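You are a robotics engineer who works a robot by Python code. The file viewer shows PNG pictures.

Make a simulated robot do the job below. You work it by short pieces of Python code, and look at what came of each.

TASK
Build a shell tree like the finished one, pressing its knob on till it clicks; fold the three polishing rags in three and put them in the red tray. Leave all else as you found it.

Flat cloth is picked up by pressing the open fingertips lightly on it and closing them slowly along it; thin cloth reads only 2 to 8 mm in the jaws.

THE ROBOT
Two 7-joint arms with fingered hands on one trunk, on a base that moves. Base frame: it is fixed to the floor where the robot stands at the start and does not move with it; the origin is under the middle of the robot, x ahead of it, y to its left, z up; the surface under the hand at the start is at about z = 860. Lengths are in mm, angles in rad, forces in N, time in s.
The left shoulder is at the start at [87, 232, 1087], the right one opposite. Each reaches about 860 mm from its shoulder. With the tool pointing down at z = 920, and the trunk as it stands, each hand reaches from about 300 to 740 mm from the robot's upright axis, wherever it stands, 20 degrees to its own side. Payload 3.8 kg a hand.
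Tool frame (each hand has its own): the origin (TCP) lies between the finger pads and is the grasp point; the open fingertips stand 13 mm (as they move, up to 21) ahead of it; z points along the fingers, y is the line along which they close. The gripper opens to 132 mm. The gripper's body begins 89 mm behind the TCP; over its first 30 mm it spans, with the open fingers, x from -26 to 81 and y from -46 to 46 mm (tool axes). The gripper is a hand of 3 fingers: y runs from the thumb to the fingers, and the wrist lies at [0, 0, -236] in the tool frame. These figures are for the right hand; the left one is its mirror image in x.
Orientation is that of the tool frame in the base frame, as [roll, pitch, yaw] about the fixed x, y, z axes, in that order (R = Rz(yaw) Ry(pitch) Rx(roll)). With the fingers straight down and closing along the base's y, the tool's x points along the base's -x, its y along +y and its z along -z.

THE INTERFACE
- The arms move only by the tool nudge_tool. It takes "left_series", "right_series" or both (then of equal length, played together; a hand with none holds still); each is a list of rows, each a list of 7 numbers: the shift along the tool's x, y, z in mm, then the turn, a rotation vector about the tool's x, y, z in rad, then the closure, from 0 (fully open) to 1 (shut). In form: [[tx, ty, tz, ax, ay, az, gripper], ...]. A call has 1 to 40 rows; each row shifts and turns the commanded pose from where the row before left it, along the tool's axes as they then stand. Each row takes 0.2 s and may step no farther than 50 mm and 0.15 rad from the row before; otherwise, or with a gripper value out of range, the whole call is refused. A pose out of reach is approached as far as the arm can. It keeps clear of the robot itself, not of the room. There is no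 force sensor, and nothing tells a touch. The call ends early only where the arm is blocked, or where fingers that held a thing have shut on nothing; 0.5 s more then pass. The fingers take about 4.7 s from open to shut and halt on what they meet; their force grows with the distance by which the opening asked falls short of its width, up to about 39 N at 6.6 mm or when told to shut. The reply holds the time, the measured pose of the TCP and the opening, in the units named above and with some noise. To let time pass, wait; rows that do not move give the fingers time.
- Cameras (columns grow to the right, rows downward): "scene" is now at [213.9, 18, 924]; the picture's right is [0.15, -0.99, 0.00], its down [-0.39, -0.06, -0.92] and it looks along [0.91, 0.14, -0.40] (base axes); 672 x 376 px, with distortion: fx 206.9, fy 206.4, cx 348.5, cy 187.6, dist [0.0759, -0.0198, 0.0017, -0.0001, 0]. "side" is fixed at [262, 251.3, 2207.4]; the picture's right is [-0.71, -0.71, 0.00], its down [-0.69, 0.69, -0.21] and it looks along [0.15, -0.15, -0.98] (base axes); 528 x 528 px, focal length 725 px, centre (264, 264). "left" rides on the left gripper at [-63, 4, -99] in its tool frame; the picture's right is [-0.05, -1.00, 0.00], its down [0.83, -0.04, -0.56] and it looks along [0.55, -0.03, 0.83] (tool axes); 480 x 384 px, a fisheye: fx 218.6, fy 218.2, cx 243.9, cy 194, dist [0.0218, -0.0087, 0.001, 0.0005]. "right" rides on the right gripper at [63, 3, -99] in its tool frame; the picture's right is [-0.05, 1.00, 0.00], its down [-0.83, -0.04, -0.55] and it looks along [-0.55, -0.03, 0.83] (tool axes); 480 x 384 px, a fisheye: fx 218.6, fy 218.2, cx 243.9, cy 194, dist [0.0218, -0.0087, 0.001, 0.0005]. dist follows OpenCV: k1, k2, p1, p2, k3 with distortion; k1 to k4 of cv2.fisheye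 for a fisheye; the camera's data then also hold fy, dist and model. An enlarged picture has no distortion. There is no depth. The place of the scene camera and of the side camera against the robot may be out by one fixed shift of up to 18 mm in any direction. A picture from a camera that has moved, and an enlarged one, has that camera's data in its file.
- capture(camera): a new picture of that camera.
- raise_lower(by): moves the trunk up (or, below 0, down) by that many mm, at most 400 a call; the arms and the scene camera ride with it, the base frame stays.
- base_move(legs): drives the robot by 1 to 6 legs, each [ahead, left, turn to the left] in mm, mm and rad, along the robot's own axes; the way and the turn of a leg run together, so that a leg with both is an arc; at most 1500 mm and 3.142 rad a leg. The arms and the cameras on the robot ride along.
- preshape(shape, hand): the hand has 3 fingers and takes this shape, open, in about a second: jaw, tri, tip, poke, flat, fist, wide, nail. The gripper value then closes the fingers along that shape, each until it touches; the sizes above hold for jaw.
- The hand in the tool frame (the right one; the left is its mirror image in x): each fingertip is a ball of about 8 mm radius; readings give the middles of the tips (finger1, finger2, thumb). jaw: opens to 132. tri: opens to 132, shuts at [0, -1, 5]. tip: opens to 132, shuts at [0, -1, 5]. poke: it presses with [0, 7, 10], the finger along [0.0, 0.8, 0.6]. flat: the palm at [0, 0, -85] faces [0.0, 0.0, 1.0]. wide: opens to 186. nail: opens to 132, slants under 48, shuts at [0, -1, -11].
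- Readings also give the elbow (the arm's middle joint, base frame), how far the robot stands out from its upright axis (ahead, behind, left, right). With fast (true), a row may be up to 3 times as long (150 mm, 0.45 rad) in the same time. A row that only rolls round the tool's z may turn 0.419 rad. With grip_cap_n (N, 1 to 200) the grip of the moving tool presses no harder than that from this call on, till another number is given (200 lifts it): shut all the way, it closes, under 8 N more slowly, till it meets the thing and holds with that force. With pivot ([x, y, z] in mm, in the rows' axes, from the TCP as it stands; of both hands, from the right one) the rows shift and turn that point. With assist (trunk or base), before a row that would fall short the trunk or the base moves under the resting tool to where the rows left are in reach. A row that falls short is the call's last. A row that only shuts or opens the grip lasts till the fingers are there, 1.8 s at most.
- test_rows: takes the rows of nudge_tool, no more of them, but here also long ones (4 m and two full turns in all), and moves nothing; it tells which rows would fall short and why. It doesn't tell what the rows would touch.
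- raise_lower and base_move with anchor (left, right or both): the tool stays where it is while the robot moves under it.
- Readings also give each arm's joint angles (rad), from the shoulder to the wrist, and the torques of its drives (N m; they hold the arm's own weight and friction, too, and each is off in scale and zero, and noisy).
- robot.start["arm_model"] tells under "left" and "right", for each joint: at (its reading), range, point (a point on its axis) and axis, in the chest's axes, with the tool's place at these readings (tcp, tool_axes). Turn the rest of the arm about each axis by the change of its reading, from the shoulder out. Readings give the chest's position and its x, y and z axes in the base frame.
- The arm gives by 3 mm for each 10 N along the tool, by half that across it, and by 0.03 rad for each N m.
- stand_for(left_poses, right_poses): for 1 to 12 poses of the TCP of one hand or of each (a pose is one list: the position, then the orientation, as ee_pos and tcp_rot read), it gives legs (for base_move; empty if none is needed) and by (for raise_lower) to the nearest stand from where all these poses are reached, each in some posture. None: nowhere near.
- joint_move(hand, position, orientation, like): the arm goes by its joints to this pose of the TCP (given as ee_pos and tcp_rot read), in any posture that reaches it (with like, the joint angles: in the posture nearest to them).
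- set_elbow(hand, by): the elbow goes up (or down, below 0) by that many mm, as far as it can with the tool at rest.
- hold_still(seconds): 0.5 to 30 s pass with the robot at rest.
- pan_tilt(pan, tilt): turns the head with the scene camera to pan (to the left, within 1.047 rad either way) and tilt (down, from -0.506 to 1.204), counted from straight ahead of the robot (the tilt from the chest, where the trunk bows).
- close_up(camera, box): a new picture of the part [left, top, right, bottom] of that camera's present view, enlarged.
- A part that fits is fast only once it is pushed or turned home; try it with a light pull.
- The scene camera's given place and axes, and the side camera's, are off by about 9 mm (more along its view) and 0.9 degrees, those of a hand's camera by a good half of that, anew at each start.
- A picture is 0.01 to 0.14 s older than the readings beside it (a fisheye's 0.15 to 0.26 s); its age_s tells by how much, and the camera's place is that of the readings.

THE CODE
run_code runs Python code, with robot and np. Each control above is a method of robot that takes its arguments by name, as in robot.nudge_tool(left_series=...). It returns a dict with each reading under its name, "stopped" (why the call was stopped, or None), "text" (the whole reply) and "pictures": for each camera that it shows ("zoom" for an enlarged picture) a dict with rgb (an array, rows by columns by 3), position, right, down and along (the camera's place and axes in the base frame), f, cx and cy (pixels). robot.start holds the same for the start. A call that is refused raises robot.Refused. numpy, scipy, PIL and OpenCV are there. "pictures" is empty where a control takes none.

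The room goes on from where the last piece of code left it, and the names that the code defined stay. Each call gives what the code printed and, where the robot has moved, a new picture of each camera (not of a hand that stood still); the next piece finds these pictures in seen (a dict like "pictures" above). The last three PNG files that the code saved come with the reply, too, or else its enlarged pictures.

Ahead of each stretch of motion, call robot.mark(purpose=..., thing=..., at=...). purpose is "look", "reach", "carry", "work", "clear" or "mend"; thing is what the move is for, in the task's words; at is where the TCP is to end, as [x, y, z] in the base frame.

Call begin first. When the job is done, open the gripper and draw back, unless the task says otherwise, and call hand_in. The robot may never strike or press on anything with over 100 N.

Request:
begin()

```text
The code runs in /workdir/runs/start0.
time_s: 0.0
left_ee_pos: [366.5, 242.8, 1026.5]
left_tcp_rot: [-3.14, 0.003, 3.137]
left_opening: 131.9
left_shape: jaw
left_fingertips: [[-12.0, 74.4, 4.8], [11.4, 73.3, 5.5], [0.7, -75.0, 3.9]]
left_joint angles: [2.412, 1.627, -1.389, 2.22, -1.019, 1.7, -0.428]
left_joint torques: [9.84, -1.24, 4.57, -2.51, -0.09, 0.0, 0.0]
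left_elbow: [223.0, 499.9, 1208.1]
right_ee_pos: [566.6, -226.2, 1005.7]
right_tcp_rot: [3.14, 0.007, 3.141]
right_opening: 131.9
right_shape: jaw
right_fingertips: [[12.1, 73.3, 5.3], [-12.5, 73.7, 4.9], [-0.5, -75.4, 4.2]]
right_joint angles: [2.246, 1.19, -1.426, 1.456, 1.878, -1.71, -0.794]
right_joint torques: [15.31, 4.17, 5.36, -0.53, 0.15, 0.11, 0.44]
right_elbow: [336.0, -412.0, 1190.0]
trunk travel left (down, up): [-373.0, 108.0]
robot x, y, heading: [2.9, -0.2, 0.002]
stands out: [620.0, 280.0, 570.0, 480.0]
chest position: [41.7, 0.1, 1072.4]
chest axes: [[0.8914, 0.0, -0.4533], [0.0, 1.0, 0.0], [0.4533, 0.0, 0.8914]]
head pan, tilt: [0.15, 0.408]
at 0 s; pictures: scene, right, left, side
```

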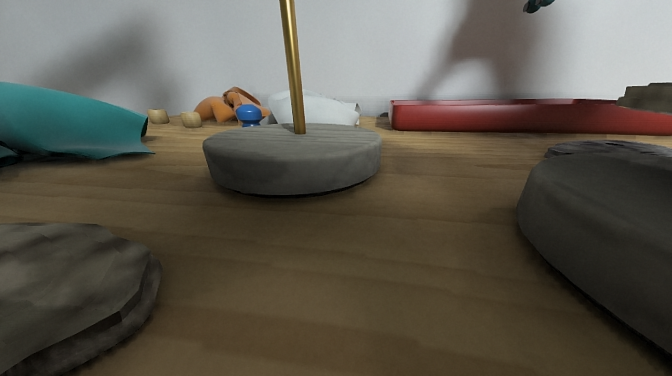

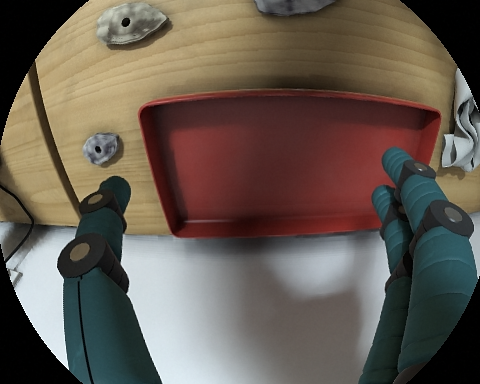

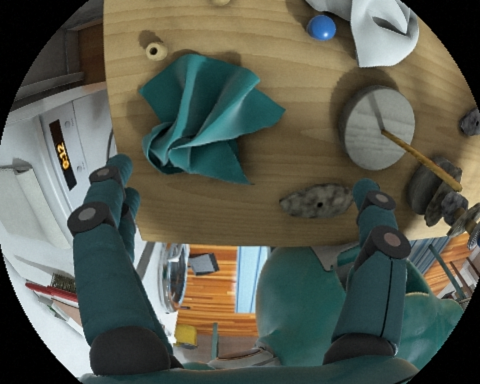

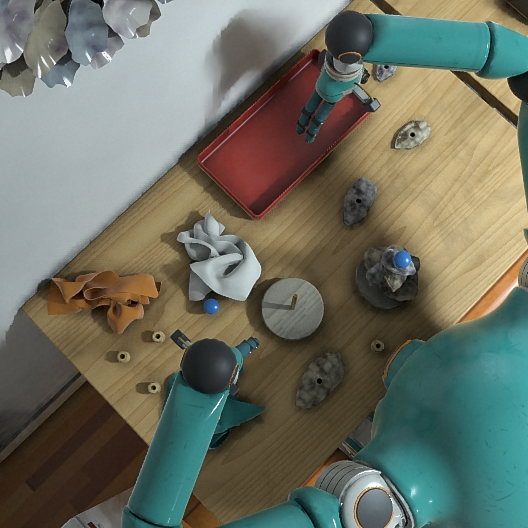

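```python
import numpy as np, cv2, os
from PIL import Image
print(robot.start.keys())
print(robot.start['pictures'].keys())
for k,v in robot.start['pictures'].items():
    print(k, {a:(b if a!='rgb' else b.shape) for a,b in v.items()})
print(robot.start['arm_model'])
r=robot.close_up(camera='side', box=[330,220,450,340])
r=robot.close_up(camera='side', box=[20,180,280,440])
r=robot.close_up(camera='side', box=[250,20,470,240])
print(r['text'])
```

```text
dict_keys(['stopped', 'text', 'time_s', 'left_ee_pos', 'left_tcp_rot', 'left_opening', 'left_shape', 'left_fingertips', 'left_joint angles', 'left_joint torques', 'left_elbow', 'right_ee_pos', 'right_tcp_rot', 'right_opening', 'right_shape', 'right_fingertips', 'right_joint angles', 'right_joint torques', 'right_elbow', 'trunk travel left (down, up)', 'robot x, y, heading', 'stands out', 'chest position', 'chest axes', 'head pan, tilt', 'pictures', 'arm_model'])
dict_keys(['scene', 'right', 'left', 'side'])
scene {'position': array([213.9,  18. , 924. ]), 'right': array([ 0.1496, -0.9887,  0.    ]), 'down': array([-0.3929, -0.0594, -0.9176]), 'along': array([ 0.9073,  0.1373, -0.3974]), 'f': 206.9, 'cx': 348.5, 'cy': 187.6, 'fy': 206.4, 'dist': array([ 0.0759, -0.0198,  0.0017, -0.0001,  0.    ]), 'model': 'radial', 'age_s': 0.097, 'rgb': (376, 672, 3)}
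right {'position': array([ 504.2, -223.9, 1103.5]), 'right': array([0.0532, 0.9986, 0.0036]), 'down': array([ 0.8255, -0.046 ,  0.5625]), 'along': array([ 0.5619, -0.027 , -0.8268]), 'f': 218.6, 'cx': 243.9, 'cy': 194.0, 'fy': 218.2, 'dist': array([ 0.0218, -0.0087,  0.001 ,  0.0005]), 'model': 'fisheye', 'age_s': 0.173, 'rgb': (384, 480, 3)}
left {'position': array([ 429. ,  245.7, 1125.7]), 'right': array([ 4.570e-02, -9.989e-01,  8.000e-04]), 'down': array([-0.8336, -0.0377,  0.551 ]), 'along': array([-0.5504, -0.0258, -0.8345]), 'f': 218.6, 'cx': 243.9, 'cy': 194.0, 'fy': 218.2, 'dist': array([ 0.0218, -0.0087,  0.001 ,  0.0005]), 'model': 'fisheye', 'age_s': 0.194, 'rgb': (384, 480, 3)}
side {'position': array([ 262. ,  251.3, 2207.4]), 'right': array([-0.707 , -0.7072,  0.    ]), 'down': array([-0.6907,  0.6906, -0.2147]), 'along': array([ 0.1518, -0.1518, -0.9767]), 'f': 725.3, 'cx': 264.0, 'cy': 264.0, 'age_s': 0.072, 'rgb': (528, 528, 3)}
{'left': {'at': [2.41257, 1.62717, -1.38911, 2.21919, -1.01997, 1.70013, -0.42778], 'range': [[-1.15192, 2.96706], [-0.40143, 2.56563], [-2.56563, 2.56563], [0.03491, 2.51327], [-2.86234, 2.86234], [-2.00713, 2.00713], [-3.00197, 3.00197]], 'point': [[20.0, 173.9, 0.0], [33.6, 232.4, 34.0], [49.1, 316.9, 78.4], [100.2, 500.2, 203.3], [141.7, 426.2, 255.7], [202.9, 243.2, 316.6], [228.0, 243.1, 267.7]], 'axis': [[0.0, -0.9553, -0.2955], [-0.7458, -0.1969, 0.6365], [-0.1607, -0.874, -0.4586], [0.8503, 0.1134, -0.5139], [-0.3024, 0.9045, -0.3008], [0.812, 0.4097, 0.4156], [-0.456, 0.001, 0.89]], 'slides': [False, False, False, False, False, False, False], 'tcp': [310.7, 242.9, 106.3], 'tool_axes': [[-0.89, 0.0056, -0.456], [0.0055, 1.0, 0.0017], [0.456, -0.001, -0.89]]}, 'right': {'at': [2.24554, 1.18979, -1.42576, 1.4556, 1.87815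, -1.71025, -0.79412], 'range': [[-1.15192, 2.96706], [-0.40143, 2.56563], [-2.56563, 2.56563], [0.03491, 2.51327], [-2.86234, 2.86234], [-2.00713, 2.00713], [-3.00197, 3.00197]], 'point': [[20.0, -173.9, 0.0], [35.9, -233.1, 31.7], [83.5, -293.7, 90.2], [209.5, -412.1, 238.1], [275.8, -367.1, 297.5], [389.8, -226.8, 388.4], [415.1, -226.7, 339.6]], 'axis': [[0.0, -0.9553, 0.2955], [0.6248, -0.2307, -0.7459], [0.4916, -0.626, 0.6054], [-0.7059, 0.1206, 0.698], [0.5631, 0.6934, 0.4496], [0.6231, -0.7136, 0.3202], [0.4593, 0.0026, -0.8883]], 'slides': [False, False, False, False, False, False, False], 'tcp': [498.4, -226.2, 178.5], 'tool_axes': [[-0.8883, 0.0004, -0.4593], [-0.0008, 1.0, 0.0025], [0.4593, 0.0026, -0.8883]]}}
2.40 times; it has an f, cx and cy of its own
at 0 s; pictures: 002_zoom.png, 003_zoom.png, 004_zoom.png
```

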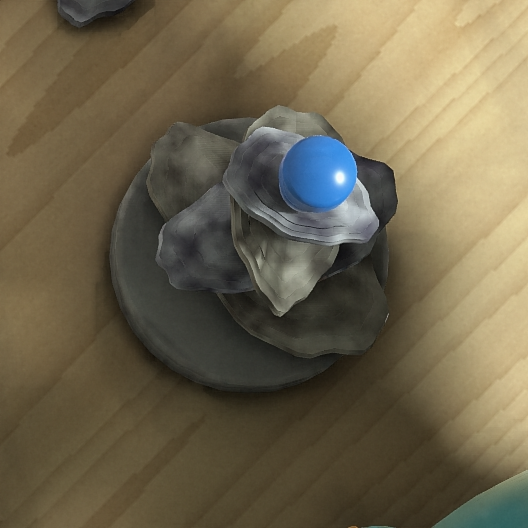

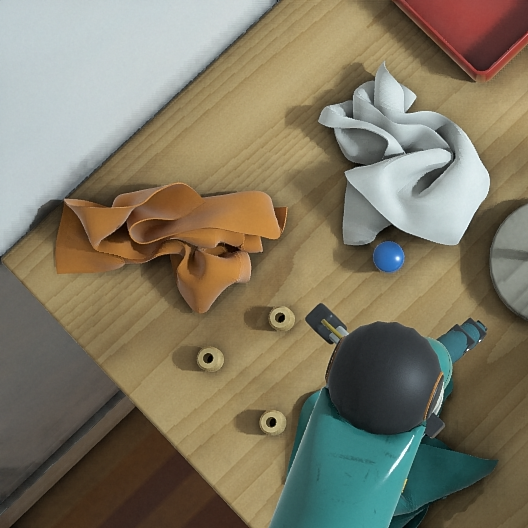

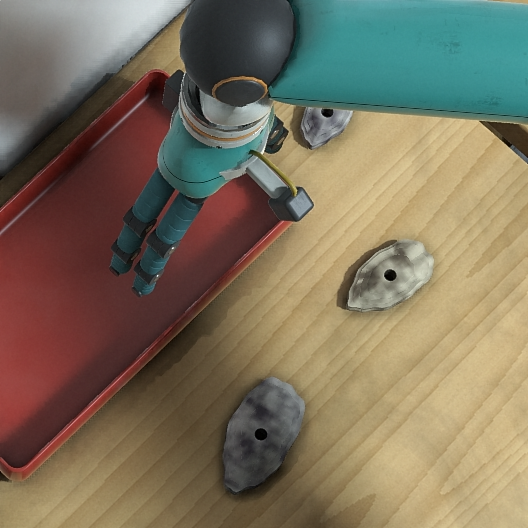

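```python
r=robot.close_up(camera='left', box=[320,70,480,260])
print(r['text'], r['pictures']['zoom']['rgb'].shape)
r=robot.close_up(camera='side', box=[250,265,400,415])
r=robot.close_up(camera='scene', box=[130,0,430,200])
```

```text
0.82 times; it has an f, cx and cy of its own (480, 480, 3)
at 0 s; pictures: 005_zoom.png, 006_zoom.png, 007_zoom.png
```

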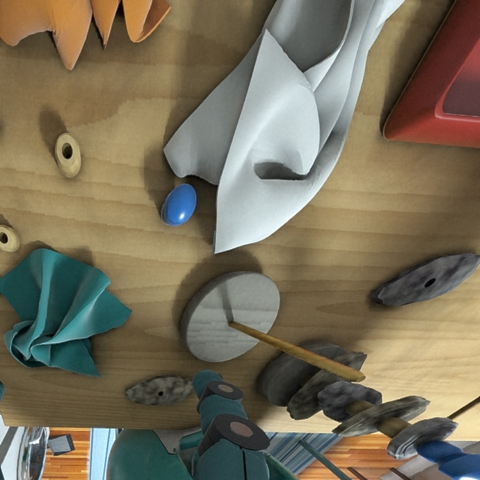

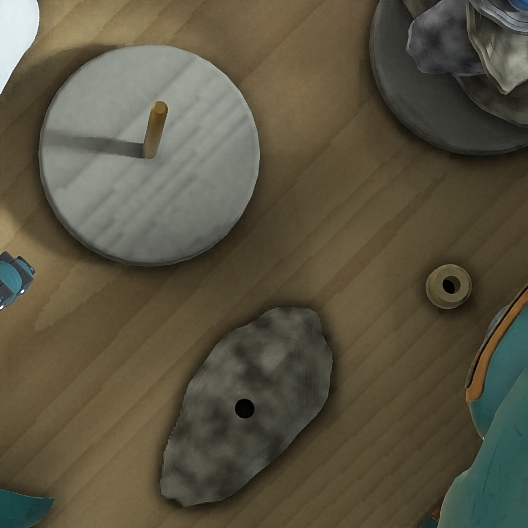

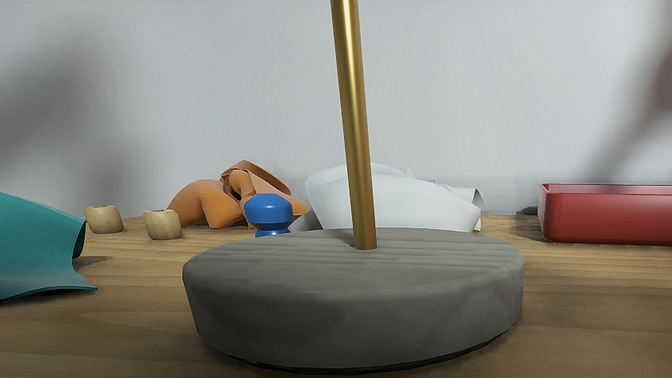

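```python
from scipy.spatial.transform import Rotation as Rot
np.set_printoptions(precision=1, suppress=True, linewidth=150)
def ray(P,u,v):
    f=P['f']; fy=P.get('fy',f)
    model=P.get('model',None)
    if model=='fisheye':
        K=np.array([[f,0,P['cx']],[0,fy,P['cy']],[0,0,1.]])
        x=(u-P['cx'])/f; y=(v-P['cy'])/fy
        td=np.hypot(x,y); k=P['dist']; t=td
        for _ in range(20):
            t=td/(1+k[0]*t**2+k[1]*t**4+k[2]*t**6+k[3]*t**8)
        s=np.sin(t)/max(td,1e-9)
        d=np.array([x*s,y*s,np.cos(t)])
    elif model=='radial':
        K=np.array([[f,0,P['cx']],[0,fy,P['cy']],[0,0,1.]])
        p=cv2.undistortPointsIter(np.array([[[u,v]]],float),K,np.array(P['dist']),None,None,(3,100,1e-9))[0,0]
        d=np.array([p[0],p[1],1])
    else:
        d=np.array([(u-P['cx'])/f,(v-P['cy'])/fy,1])
    w=d[0]*np.array(P['right'])+d[1]*np.array(P['down'])+d[2]*np.array(P['along'])
    return np.array(P['position'],float), w/np.linalg.norm(w)
def onz(P,u,v,z=860):
    o,d=ray(P,u,v); return o+d*(z-o[2])/d[2]
def proj(P,X):
    X=np.array(X,float)-np.array(P['position'])
    c=np.array([X@P['right'],X@P['down'],X@P['along']])
    f=P['f']; fy=P.get('fy',f); model=P.get('model',None)
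    if model=='fisheye':
        r=np.hypot(c[0],c[1]); t=np.arctan2(r,c[2]); k=P['dist']
        td=t*(1+k[0]*t**2+k[1]*t**4+k[2]*t**6+k[3]*t**8)
        x,y=c[0]/max(r,1e-9)*td,c[1]/max(r,1e-9)*td
    elif model=='radial':
        x,y=c[0]/c[2],c[1]/c[2]; k=P['dist']; r2=x*x+y*y
        g=1+k[0]*r2+k[1]*r2**2+k[4]*r2**3
        x,y=x*g+2*k[2]*x*y+k[3]*(r2+2*x*x), y*g+k[2]*(r2+2*y*y)+2*k[3]*x*y
    else: x,y=c[0]/c[2],c[1]/c[2]
    return np.array([P['cx']+f*x,P['cy']+fy*y])
def tri(obs):
    A=np.zeros((3,3)); b=np.zeros(3); rs=[]
    for P,u,v in obs:
        o,d=ray(P,u,v); M=np.eye(3)-np.outer(d,d); A+=M; b+=M@o; rs.append((o,M))
    X=np.linalg.solve(A,b)
    return X,[round(float(np.linalg.norm(M@(X-o))),1) for o,M in rs]
S0=robot.start['pictures']
sd=S0['side']
for n,(u,v,z) in dict(stand=(292.5,309,880),model=(387,278,880),shellA=(319.5,381,872),shellB=(358.5,201,872),shellC=(412.5,134.5,872),shellD=(386,67,872),sp1=(377.5,346,876),sp2=(158.5,337,876),sp3=(123.5,357,876),sp4=(154,388,876),knob=(211.5,306.5,880),modelknob=(402,259.5,1040),
   tray1=(199,161,890),tray2=(258,219,890),tray3=(375,108,890),tray4=(315,49,890),tabcorner=(21,307,860),wall2=(160,180,860),edge1=(205,510,860),edgef=(525,258,860),edgef2=(345,445,860)).items():
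    print(n,onz(sd,u,v,z))
```

```text
stand [370.8  68.  880. ]
model [287.1 -98.4 880. ]
shellA [243.9 126.5 872. ]
shellB [ 428.8 -172.3  872. ]
shellC [ 447.5 -346.3  872. ]
shellD [ 582.6 -415.1  872. ]
sp1 [212.9   6.  876. ]
sp2 [508.9 278.7 876. ]
sp3 [527.4 349.1 876. ]
sp4 [447.2 347.9 876. ]
knob [480.  170.6 880. ]
modelknob [ 287.8  -96.6 1040. ]
tray1 [698.1  -8.4 890. ]
tray2 [536.2  -6.9 890. ]
tray3 [ 534.1 -327.1  890. ]
tray4 [ 704.7 -334.8  890. ]
tabcorner [735.5 423.  860. ]
wall2 [733.6  66.7 860. ]
edge1 [230. 431. 860.]
edgef [ 128.1 -318.1  860. ]
edgef2 [131.8 174.9 860. ]
at 0 s; pictures: none, as the robot has not moved
```

```python
r=robot.close_up(camera='left', box=[400,150,480,250])
print(r['text'], r['pictures']['zoom']['rgb'].shape)
r=robot.close_up(camera='left', box=[430,180,480,260])
print(r['text'])
```

```text
2.15 times; it has an f, cx and cy of its own (480, 480, 3)
2.79 times; it has an f, cx and cy of its own
at 0 s; pictures: 008_zoom.png, 009_zoom.png
```

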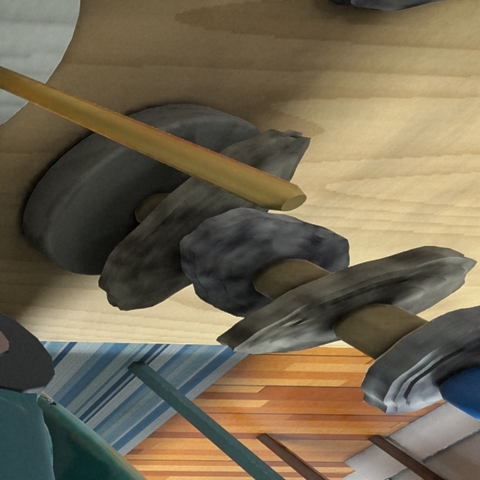

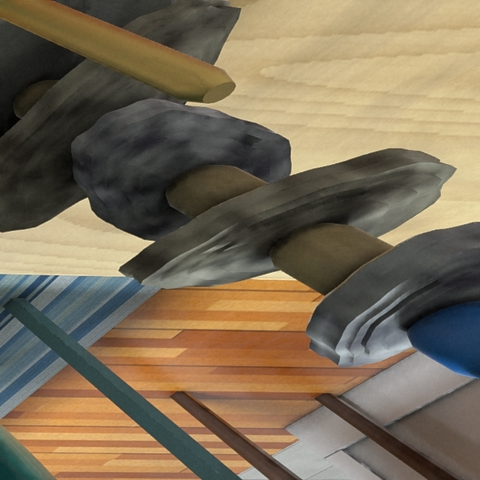

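```python
robot.mark(purpose='look', thing='the finished shell tree', at=[366.5,242.8,1026.5])
r=robot.pan_tilt(pan=-0.6, tilt=-0.35)
print(r['text'])
```

```text
time_s: 1.5
left_ee_pos: [366.5, 242.8, 1026.5]
left_tcp_rot: [-3.14, 0.003, 3.137]
left_opening: 131.9
left_shape: jaw
left_fingertips: [[-12.0, 74.4, 4.8], [11.4, 73.3, 5.5], [0.7, -75.0, 3.9]]
left_joint angles: [2.412, 1.627, -1.389, 2.22, -1.019, 1.7, -0.428]
left_joint torques: [9.69, -1.36, 4.58, -2.59, -0.09, 0.0, 0.0]
left_elbow: [223.0, 499.9, 1208.1]
right_ee_pos: [566.6, -226.2, 1005.7]
right_tcp_rot: [3.14, 0.007, 3.141]
right_opening: 131.9
right_shape: jaw
right_fingertips: [[12.1, 73.3, 5.3], [-12.5, 73.7, 4.9], [-0.5, -75.4, 4.2]]
right_joint angles: [2.246, 1.19, -1.426, 1.456, 1.878, -1.71, -0.794]
right_joint torques: [15.01, 3.14, 5.46, -1.39, 0.18, 0.04, 0.42]
right_elbow: [336.0, -412.0, 1190.0]
trunk travel left (down, up): [-373.0, 108.0]
robot x, y, heading: [2.9, -0.2, 0.002]
stands out: [620.0, 280.0, 570.0, 480.0]
chest position: [41.7, 0.1, 1072.4]
chest axes: [[0.8914, 0.0, -0.4533], [0.0, 1.0, 0.0], [0.4533, 0.0, 0.8914]]
head pan, tilt: [-0.6, 0.002]
cut short: leg 1
at 2 s; pictures: scene, side
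```

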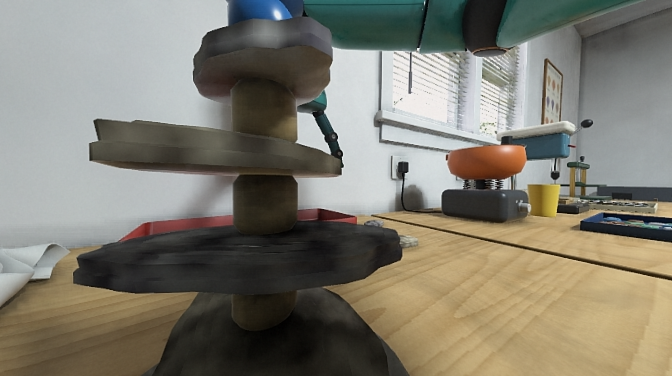

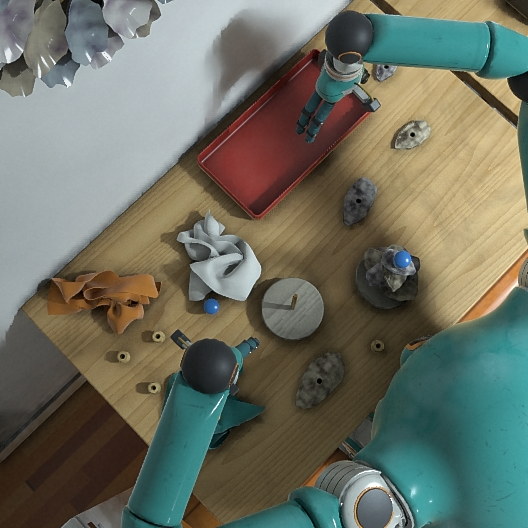

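```python
S1=dict(seen)
sc=seen['scene']
print({a:b for a,b in sc.items() if a!='rgb'})
np.set_printoptions(precision=3, suppress=True, linewidth=150)
print(sc['right'],sc['down'],sc['along'])
np.set_printoptions(precision=1, suppress=True, linewidth=150)
z1=robot.close_up(camera='scene', box=[60,0,440,200])['pictures']['zoom']
z2=robot.close_up(camera='scene', box=[60,176,440,376])['pictures']['zoom']
z3=robot.close_up(camera='side', box=[330,300,450,420])['pictures']['zoom']
```

```text
{'position': array([194.2, -68.3, 973.9]), 'right': array([-0.6, -0.8,  0. ]), 'down': array([-0.,  0., -1.]), 'along': array([ 0.8, -0.6, -0. ]), 'f': 206.9, 'cx': 348.5, 'cy': 187.6, 'fy': 206.4, 'dist': array([ 0.1, -0. ,  0. , -0. ,  0. ]), 'model': 'radial', 'age_s': 0.094}
[-0.565 -0.825  0.   ] [-0.001  0.001 -1.   ] [ 0.825 -0.565 -0.001]
at 2 s; pictures: 012_zoom.png, 013_zoom.png, 014_zoom.png
```

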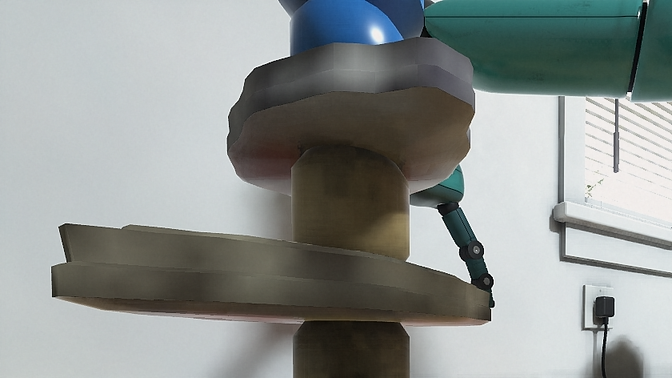

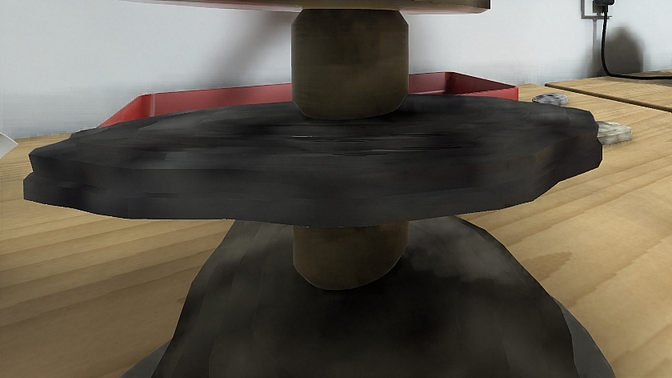

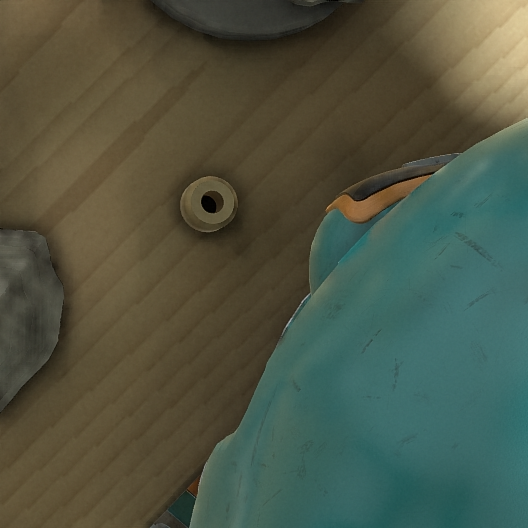

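```python
CUR={}
def cap(cam):
    P=robot.capture(camera=cam)['pictures'][cam]; CUR[cam]=P; return P
def zoomat(cam,X,half,P=None):
    P=P or CUR[cam]
    H,W=P['rgb'].shape[:2]
    u,v=proj(P,X); hx=half; hy=half*H/W if cam=='scene' else half
    u=np.clip(u,hx,W-hx); v=np.clip(v,hy,H-hy)
    return robot.close_up(camera=cam,box=[int(round(u-hx)),int(round(v-hy)),int(round(u+hx)),int(round(v+hy))])['pictures']['zoom']
def save(name,ims,cols=None,scale=1):
    ims=[i['rgb'] if isinstance(i,dict) else i for i in ims]
    cols=cols or len(ims)
    h=max(i.shape[0] for i in ims); w=max(i.shape[1] for i in ims)
    rows=(len(ims)+cols-1)//cols
    C=np.zeros((h*rows,w*cols,3),np.uint8)
    for k,i in enumerate(ims):
        C[(k//cols)*h:(k//cols)*h+i.shape[0],(k%cols)*w:(k%cols)*w+i.shape[1]]=i
    if scale!=1: C=cv2.resize(C,None,fx=scale,fy=scale,interpolation=cv2.INTER_CUBIC if scale>1 else cv2.INTER_AREA)
    Image.fromarray(C).save(name)
def bright(im,g=0.6):
    im=im['rgb'] if isinstance(im,dict) else im
    return (255*(im/255.)**g).astype(np.uint8)
for c in ['side','left','right','scene']: cap(c)
OBJ=dict(stand=[370.8,68,880],A=[243.9,126.5,872],B=[428.8,-172.3,872],C=[447.5,-346.3,872],D=[582.6,-415.1,872],sp1=[212.9,6,876],sp2=[508.9,278.7,876],sp3=[527.4,349.1,876],sp4=[447.2,347.9,876],knob=[480,170.6,880])
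ZS={k:zoomat('side',X,44) for k,X in OBJ.items()}
save('a.png',[ZS[k] for k in ['stand','A','B','C']],2)
save('b.png',[ZS[k] for k in ['D','sp2','sp4','knob']],2)
print({a:b for a,b in ZS['A'].items() if a!='rgb'})
```

```text
{'position': array([ 262. ,  251.3, 2207.4]), 'right': array([-0.7, -0.7,  0. ]), 'down': array([-0.7,  0.7, -0.2]), 'along': array([ 0.2, -0.2, -1. ]), 'f': 4352.0, 'cx': -72.0, 'cy': -438.0, 'age_s': 0.069}
at 2 s; pictures: a.png, b.png
```

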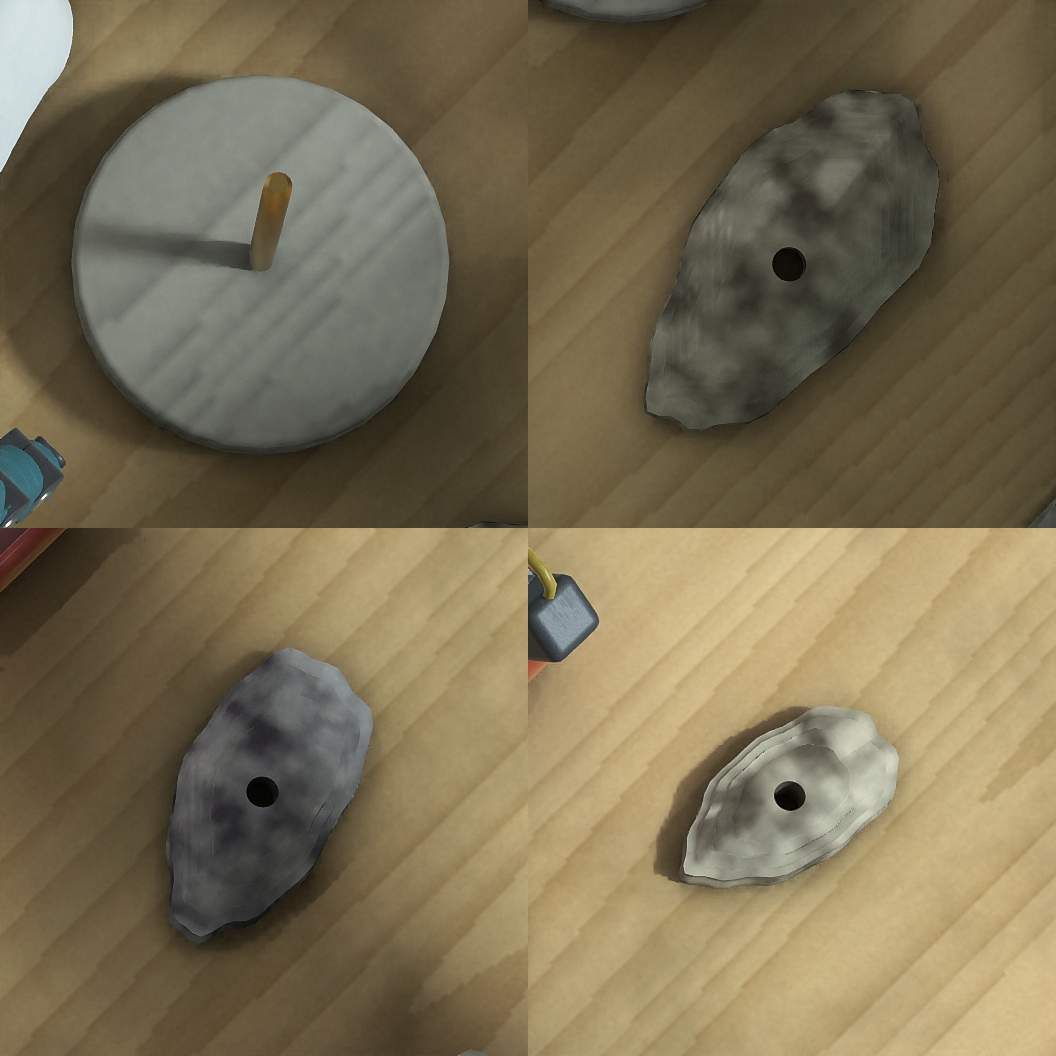

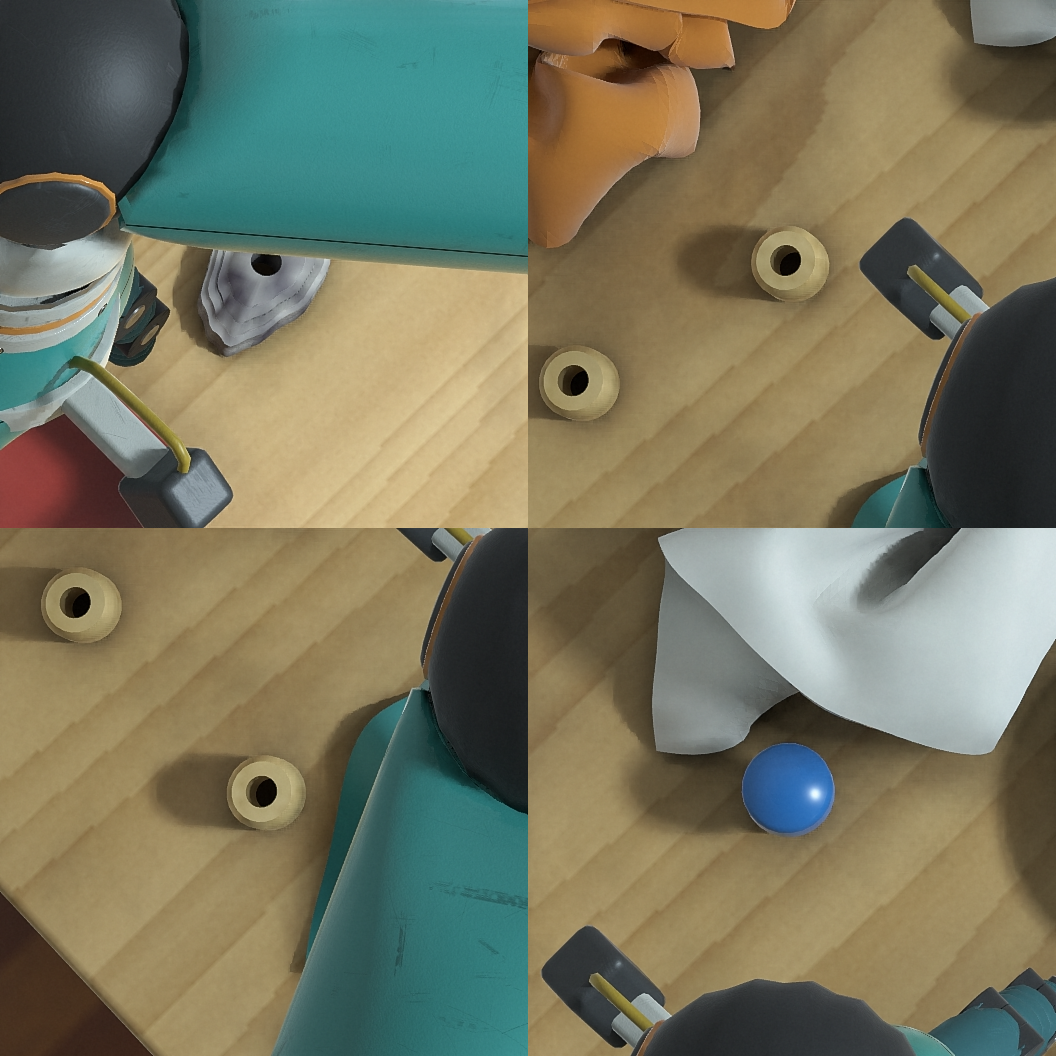

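```python
ZL={k:zoomat('left',X,40) for k,X in dict(stand=OBJ['stand'],A=OBJ['A'],sp4=OBJ['sp4'],knob=OBJ['knob'],sp2=OBJ['sp2'],rodtop=[371,68,1035]).items()}
save('a.png',[ZL[k] for k in ZL],3)
ZR={k:zoomat('right',OBJ[k],40) for k in 'BCD'}
save('b.png',[ZR[k] for k in ZR],3)
for k in ZL: print(k,ZL[k]['f'],ZL[k]['cx'],ZL[k]['cy'])
```

```text
stand 733.5 -336.6 518.7
A 1129.9 -172.7 163.5
sp4 612.8 607.0 790.2
knob 592.2 -48.6 821.4
sp2 692.2 371.3 876.3
rodtop 483.1 -413.7 216.2
at 2 s; pictures: a.png, b.png
```

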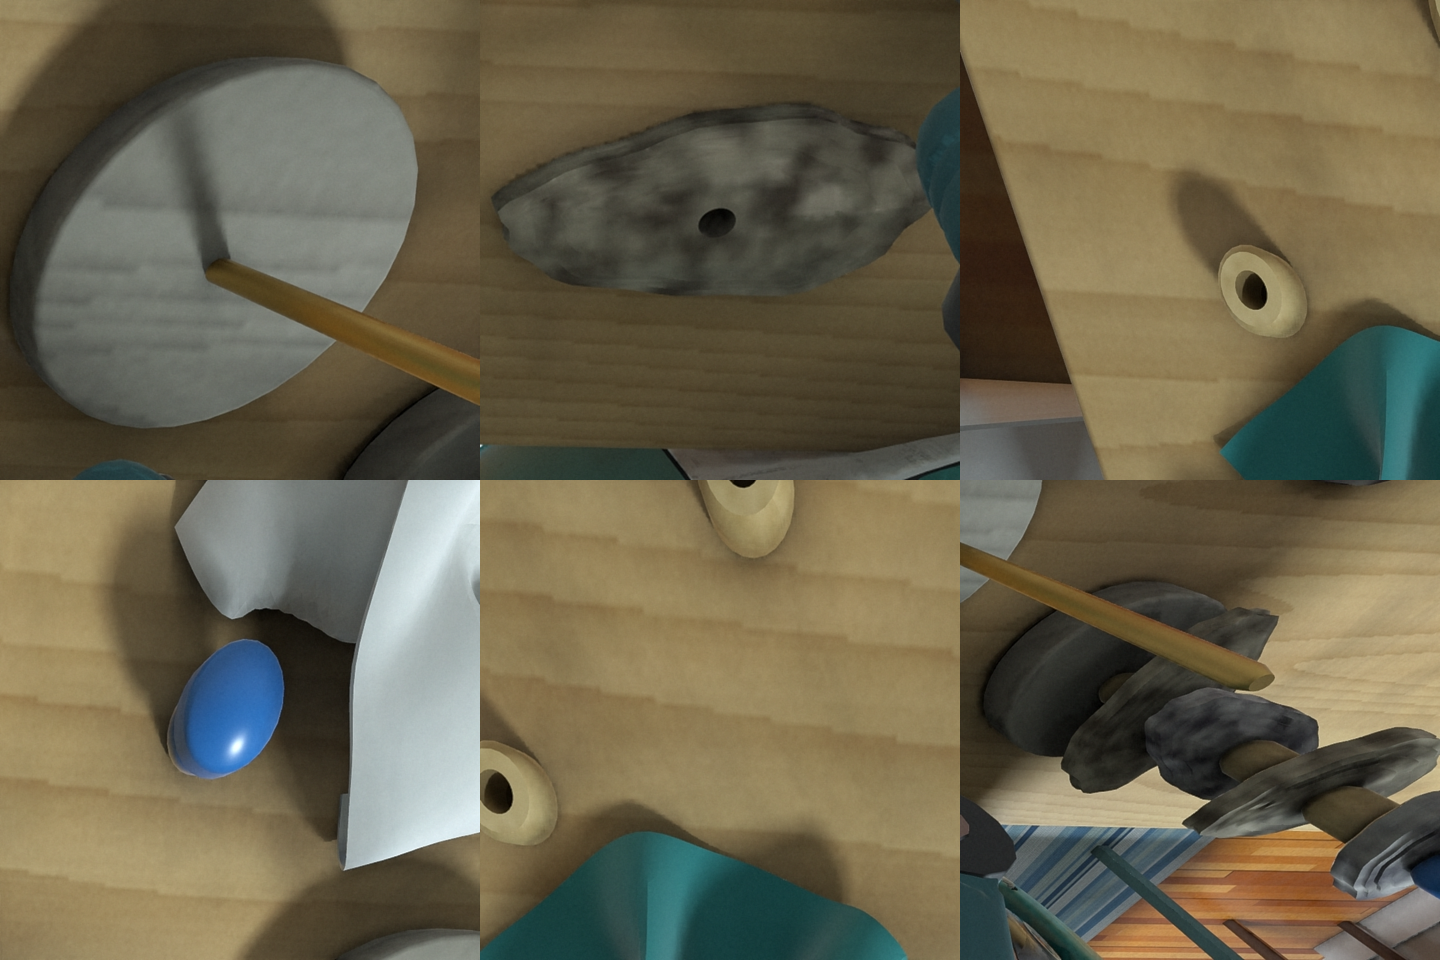

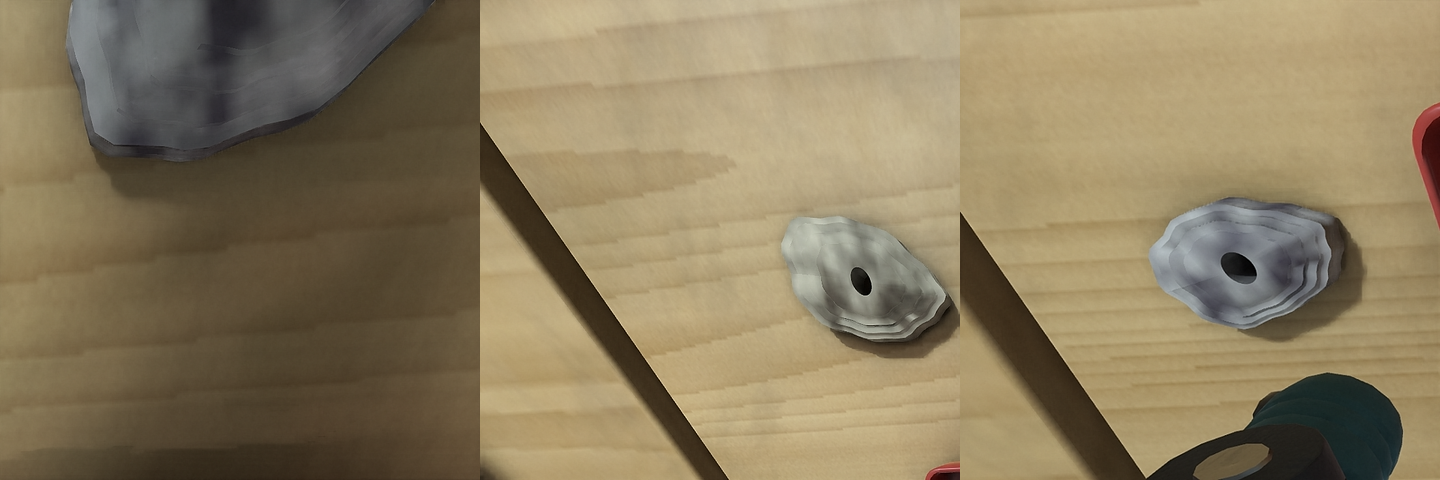

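```python
s0=S0['scene']
feat={
 'rodbase':[(ZS['stand'],261,259),(ZL['stand'],218,269)],
 'rodtop':[(ZS['stand'],278.5,182),(ZL['rodtop'],1261-960,683-480)],
 'A':[(ZS['A'],789-528,264),(ZL['A'],717-480,222)],
 'sp4':[(ZS['sp4'],261.5,792-528),(ZL['sp4'],1251-960,290)],
 'C':[(ZS['C'],789.5-528,795.5-528),(ZR['C'],861-480,281.5)],
 'D':[(ZS['D'],266,262.5),(ZR['D'],1239-960,267.5)],
}
for k,o in feat.items():
    z={'rodbase':882,'rodtop':1035,'A':874,'sp4':880,'C':874,'D':874}[k]
    print(k,tri(o),[onz(*x,z) for x in o])
print('scene rod base', onz(s0,300,133,882), ray(s0,300,133), ray(s0,287,0))
print(proj(s0,[371,68,882]))
```

```text
rodbase (array([373.1,  66.9, 886.6]), [1.9, 1.9]) [array([371.8,  67.1, 882. ]), array([373.6,  62.4, 882. ])]
rodtop (array([ 373. ,   67.7, 1024.7]), [1.5, 1.5]) [array([ 370.6,   69.8, 1035. ]), array([ 379.8,   85.1, 1035. ])]
A (array([245. , 124.2, 870.2]), [2.4, 2.4]) [array([243.9, 126.7, 874. ]), array([248.7, 123.9, 874. ])]
sp4 (array([449.4, 349. , 870.1]), [0.8, 0.8]) [array([447.1, 348.1, 880. ]), array([449.4, 345.2, 880. ])]
C (array([ 444.1, -334.9,  892. ]), [2.2, 2.2]) [array([ 447. , -345.3,  874. ]), array([ 438.9, -341.7,  874. ])]
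D (array([ 581.2, -415. ,  874.3]), [0.8, 0.8]) [array([ 582., -415.,  874.]), array([ 580.5, -415.4,  874. ])]
scene rod base [475.8 120.8 882. ] (array([213.9,  18. , 924. ]), array([ 0.9,  0.4, -0.1])) (array([213.9,  18. , 924. ]), array([0.9, 0.3, 0.3]))
[316.1 155. ]
at 2 s; pictures: none, as the robot has not moved
```

```python
AM=robot.start['arm_model']
ST=dict(robot.start)
def upd(r):
    for k,v in r.items():
        if k not in('pictures','text'): ST[k]=v
    return r
upd(robot.capture(camera='side'))
def Rof(rpy): return Rot.from_euler('xyz',rpy).as_matrix()
def rpyof(R): return Rot.from_matrix(R).as_euler('xyz')
def Rz(a): return Rot.from_rotvec([0,0,a]).as_matrix()
def Rdown(yaw_deg):
    # yaw 0: tool x = -X, tool y = +Y, tool z = -Z
    return Rz(np.radians(yaw_deg))@np.diag([-1.,1,-1])
def pose(h): return np.array(ST[h+'_ee_pos'],float), Rof(ST[h+'_tcp_rot'])
def chest(): return np.array(ST['chest position'],float), np.array(ST['chest axes'],float).T
def fk(h,q,ch=None,pts=False):
    m=AM[h]; R=np.eye(3); t=np.zeros(3); P=[];AX=[]
    for i in range(7):
        p=np.array(m['point'][i]); a=np.array(m['axis'][i]); a=a/np.linalg.norm(a)
        P.append(R@p+t); AX.append(R@a)
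        Ri=Rot.from_rotvec(a*(q[i]-m['at'][i])).as_matrix()
        t=t+R@(p-Ri@p); R=R@Ri
    cp,cR=ch or chest()
    pos=cp+cR@(R@np.array(m['tcp'])+t); Rt=cR@R@np.array(m['tool_axes']).T
    if pts: return pos,Rt,[cp+cR@p for p in P],[cR@a for a in AX]
    return pos,Rt
for h in('left','right'):
    p,R,P,AX=fk(h,ST[h+'_joint angles'],pts=True); print(p,rpyof(R),pose(h)[0]); print(np.array(P))
def P6(p,R): return [float(x) for x in p]+[float(x) for x in rpyof(R)]
for k,pts in dict(A=[(646,405),(915,100)],B=[(185,935),(335,665)],C=[(685,878),(888,725)]).items():
    off={'A':(528,0),'B':(0,528),'C':(528,528)}[k]
    a,b=[onz(ZS[k],u-off[0],v-off[1],868) for u,v in pts]
    print(k,a,b,np.linalg.norm(a-b),np.degrees(np.arctan2(*(b-a)[[1,0]])))
a,b=onz(ZR['D'],1150-960,262,868),onz(ZR['D'],1342-960,245,868); print('D',a,b,np.linalg.norm(a-b),np.degrees(np.arctan2(*(b-a)[[1,0]])))
L=[P6([213,6,872],Rdown(0)),P6([245,125,868],Rdown(80)),P6([372,68,1070],Rdown(0)),P6([372,68,950],Rdown(0)),P6([527,349,872],Rdown(0)),P6([509,279,872],Rdown(0)),P6([480,170,880],Rdown(0))]
Rr=[P6([429,-172,868],Rdown(-15)),P6([446,-344,868],Rdown(80)),P6([582,-415,868],Rdown(-70)),P6([372,68,1070],Rdown(0)),P6([372,68,960],Rdown(0))]
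print(robot.stand_for(left_poses=L,right_poses=Rr)['text'])
print(robot.stand_for(left_poses=L[:4])['text'])
print(robot.stand_for(left_poses=L[2:],right_poses=Rr)['text'])
```

```text
[ 366.4  242.9 1026. ] [-3.1  0.   3.1] [ 366.5  242.8 1026.5]
[[  59.5  174.  1063.3]
 [  87.1  232.5 1087.5]
 [ 121.   317.  1120. ]
 [ 223.2  500.3 1208.2]
 [ 284.   426.2 1236. ]
 [ 366.   243.2 1262.4]
 [ 366.1  243.1 1207.4]]
[ 566.9 -226.1 1005.7] [3.1 0.  3.1] [ 566.6 -226.2 1005.7]
[[  59.5 -173.8 1063.3]
 [  88.1 -233.  1084.4]
 [ 157.  -293.6 1115. ]
 [ 336.3 -412.  1189.8]
 [ 422.3 -367.  1212.7]
 [ 565.1 -226.7 1242.1]
 [ 565.6 -226.6 1187.1]]
A [245.1 187.  868. ] [251.1  63.  868. ] 124.08699350431372 -87.21499035067257
B [ 413.7 -121.9  868. ] [ 441.9 -221.7  868. ] 103.7067449544164 -74.25932006530843
C [ 452.6 -302.7  868. ] [ 441.6 -389.2  868. ] 87.20144593403336 -97.19345807410193
D [ 579.  -449.3  868. ] [ 576.8 -382.5  868. ] 66.85912230073383 91.8910260608999
legs: []
by: -100.0
legs: []
by: -100.0
legs: []
by: 0.0
at 2 s; pictures: scene, side
```

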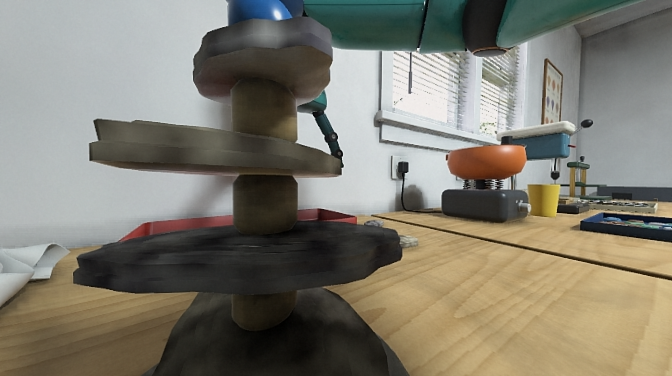

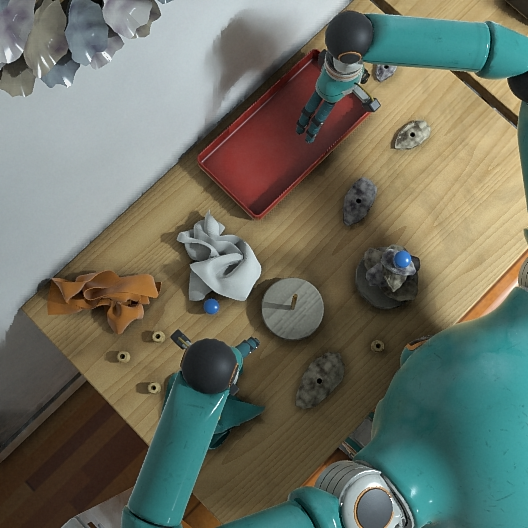

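```python
for dx,dy in [(50,0),(70,0),(90,0),(110,0),(70,60),(90,80),(90,120)]:
    sh=lambda Ls:[[p[0]+dx,p[1]+dy]+p[2:] for p in Ls]
    L=[P6([213,6,872],Rdown(0)),P6([213,6,950],Rdown(0)),P6([245,125,868],Rdown(93)),P6([372,68,1070],Rdown(0)),P6([372,68,950],Rdown(0)),P6([527,349,872],Rdown(0)),P6([509,279,872],Rdown(0)),P6([480,170,880],Rdown(0))]
    Rr=[P6([429,-172,868],Rdown(105)),P6([446,-344,868],Rdown(83)),P6([372,68,1070],Rdown(65)),P6([372,68,960],Rdown(65))]
    D_=[P6([581,-415,868],Rdown(90))]
    print(dx,dy,[robot.stand_for(**a)['text'].replace('\n',' ') for a in (dict(left_poses=sh(L)),dict(right_poses=sh(Rr)),dict(right_poses=sh(D_)))])
```

```text
50 0 ['legs: [] by: -100.0', 'legs: [] by: 0.0', 'legs: [] by: -100.0']
70 0 ['legs: [] by: 0.0', 'legs: [] by: 0.0', 'legs: [] by: -100.0']
90 0 ['legs: [] by: 0.0', 'legs: [] by: 0.0', 'legs: [[0.0, -150.0, 0.0], [0.0, 0.0, 0.262]] by: 100.0']
110 0 ['legs: [] by: 0.0', 'legs: [[0.0, 0.0, 0.262]] by: 100.0', 'legs: None by: None']
70 60 ['legs: [] by: 0.0', 'legs: [[0.0, 0.0, 0.262]] by: 100.0', 'legs: [] by: -100.0']
90 80 ['legs: [] by: 0.0', 'legs: [[0.0, 75.0, 0.0], [0.0, 0.0, 0.262]] by: 100.0', 'legs: [] by: -100.0']
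90 120 ['legs: [[75.0, 225.0, 0.0], [0.0, 0.0, -0.262]] by: 100.0', 'legs: [[0.0, 75.0, 0.0], [0.0, 0.0, 0.262]] by: 100.0', 'legs: [] by: -100.0']
at 2 s; pictures: scene, side
```

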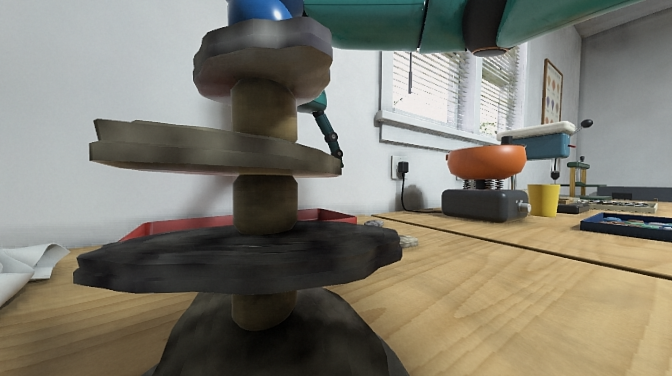

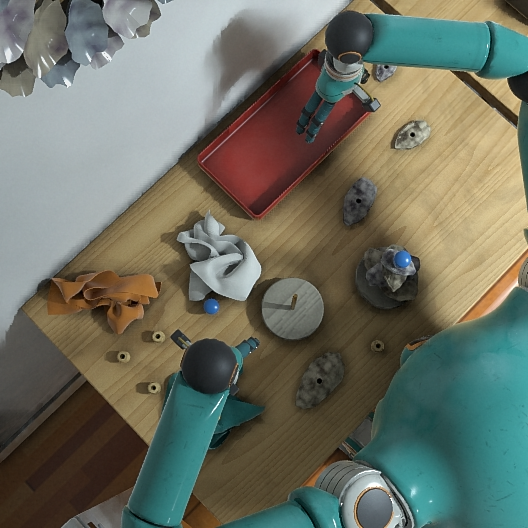

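```python
def show(r=None,hs=('left','right')):
    if r is not None: print('stopped:',r.get('stopped'),'t',r.get('time_s'))
    for h in hs:
        p,R=pose(h)
        yaw=np.degrees(np.arctan2(-R[1,0],-R[0,0])); tilt=np.degrees(np.arccos(np.clip(-R[2,2],-1,1)))
        print(h,p,'yaw %.1f tilt %.1f'%(yaw,tilt),'open',ST[h+'_opening'],'tips',ST[h+'_fingertips'],'q',ST[h+'_joint angles'],'elbow',ST[h+'_elbow'])
    print('base',ST['robot x, y, heading'],'chest',ST['chest position'])
robot.mark(purpose='reach', thing='first spacer of the shell tree', at=[213,6,872])
r=upd(robot.base_move(legs=[[-85,0,0]])); show(r)
print(list(r['pictures'].keys()))
r=upd(robot.pan_tilt(pan=0.19,tilt=0.0)); print(r['text'][-200:])
```

```text
stopped: None t 2.9
left [ 282.2  242.3 1026.6] yaw -0.4 tilt 0.2 open 131.9 tips [[-12.0, 74.4, 4.8], [11.4, 73.3, 5.5], [0.7, -75.0, 3.9]] q [2.412, 1.627, -1.389, 2.218, -1.019, 1.7, -0.428] elbow [140.0, 500.0, 1208.0]
right [ 481.4 -227.2 1006.1] yaw -0.1 tilt 0.5 open 131.9 tips [[12.1, 73.3, 5.3], [-12.5, 73.7, 4.9], [-0.5, -75.4, 4.2]] q [2.246, 1.19, -1.426, 1.456, 1.878, -1.71, -0.794] elbow [250.9, -413.1, 1190.1]
base [-88.1, 0.3, 0.001] chest [-43.4, -0.0, 1072.4]
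[]
.001]
stands out: [620.0, 280.0, 570.0, 480.0]
chest position: [-42.9, -0.0, 1072.4]
chest axes: [[0.8914, -0.0017, -0.4533], [0.0019, 1.0, 0.0], [0.4533, -0.0009, 0.8914]]
head pan, tilt: [0.19, 0.0]
at 4 s; pictures: scene, right, left, side
```

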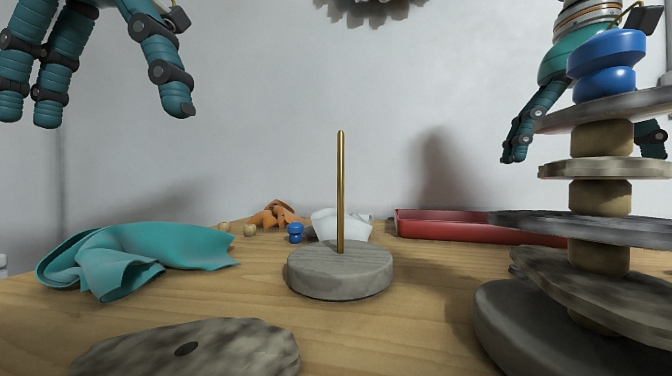

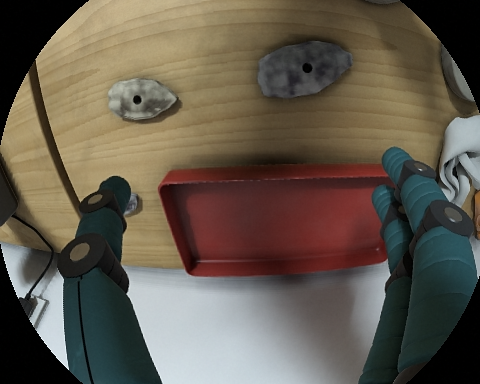

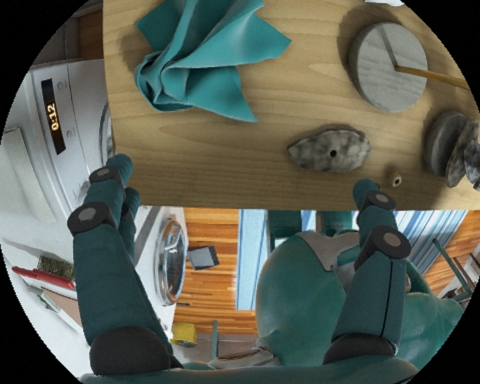

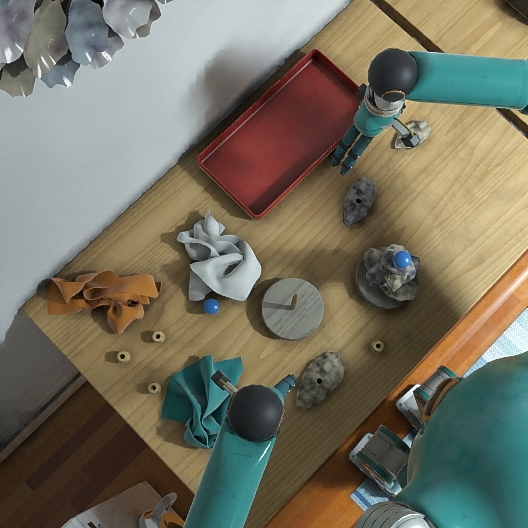

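```python
for c in ['side','left','right','scene']: cap(c)
S2=dict(CUR)
def zbox(cam,u,v,half):
    H,W=CUR[cam]['rgb'].shape[:2]; hx=half; hy=half*H/W if cam=='scene' else half
    u=np.clip(u,hx,W-hx); v=np.clip(v,hy,H-hy)
    return robot.close_up(camera=cam,box=[int(round(u-hx)),int(round(v-hy)),int(round(u+hx)),int(round(v+hy))])['pictures']['zoom']
Z2={'rodtop':zbox('scene',341,140,56),'rodbase':zbox('scene',335,255,70),'A':zbox('scene',186,345,56),'sp':zbox('scene',260,225,56)}
save('a.png',list(Z2.values()),2)
ZL2={'A':zbox('left',333,153,25),'sp1':zbox('left',397,181,25),'rodbase':zbox('left',397,68,25)}
ZR2={'B':zbox('right',307,68,50),'C':zbox('right',137,100,45)}
ZS['sp1']=zbox('side',377,346,44); ZS['D']=zbox('side',386,67,44)
save('b.png',list(ZL2.values())+list(ZR2.values())+[cv2.resize(ZS['sp1']['rgb'],(480,480))],3)
Zm=zbox('scene',570,188,200)
save('c.png',[bright(Zm)],scale=2)
print({k:S2['scene'][k] for k in ['position','along']})
```

```text
{'position': array([128.6,  22.4, 973.9]), 'along': array([ 1. ,  0.2, -0. ])}
at 4 s; pictures: a.png, b.png, c.png
```

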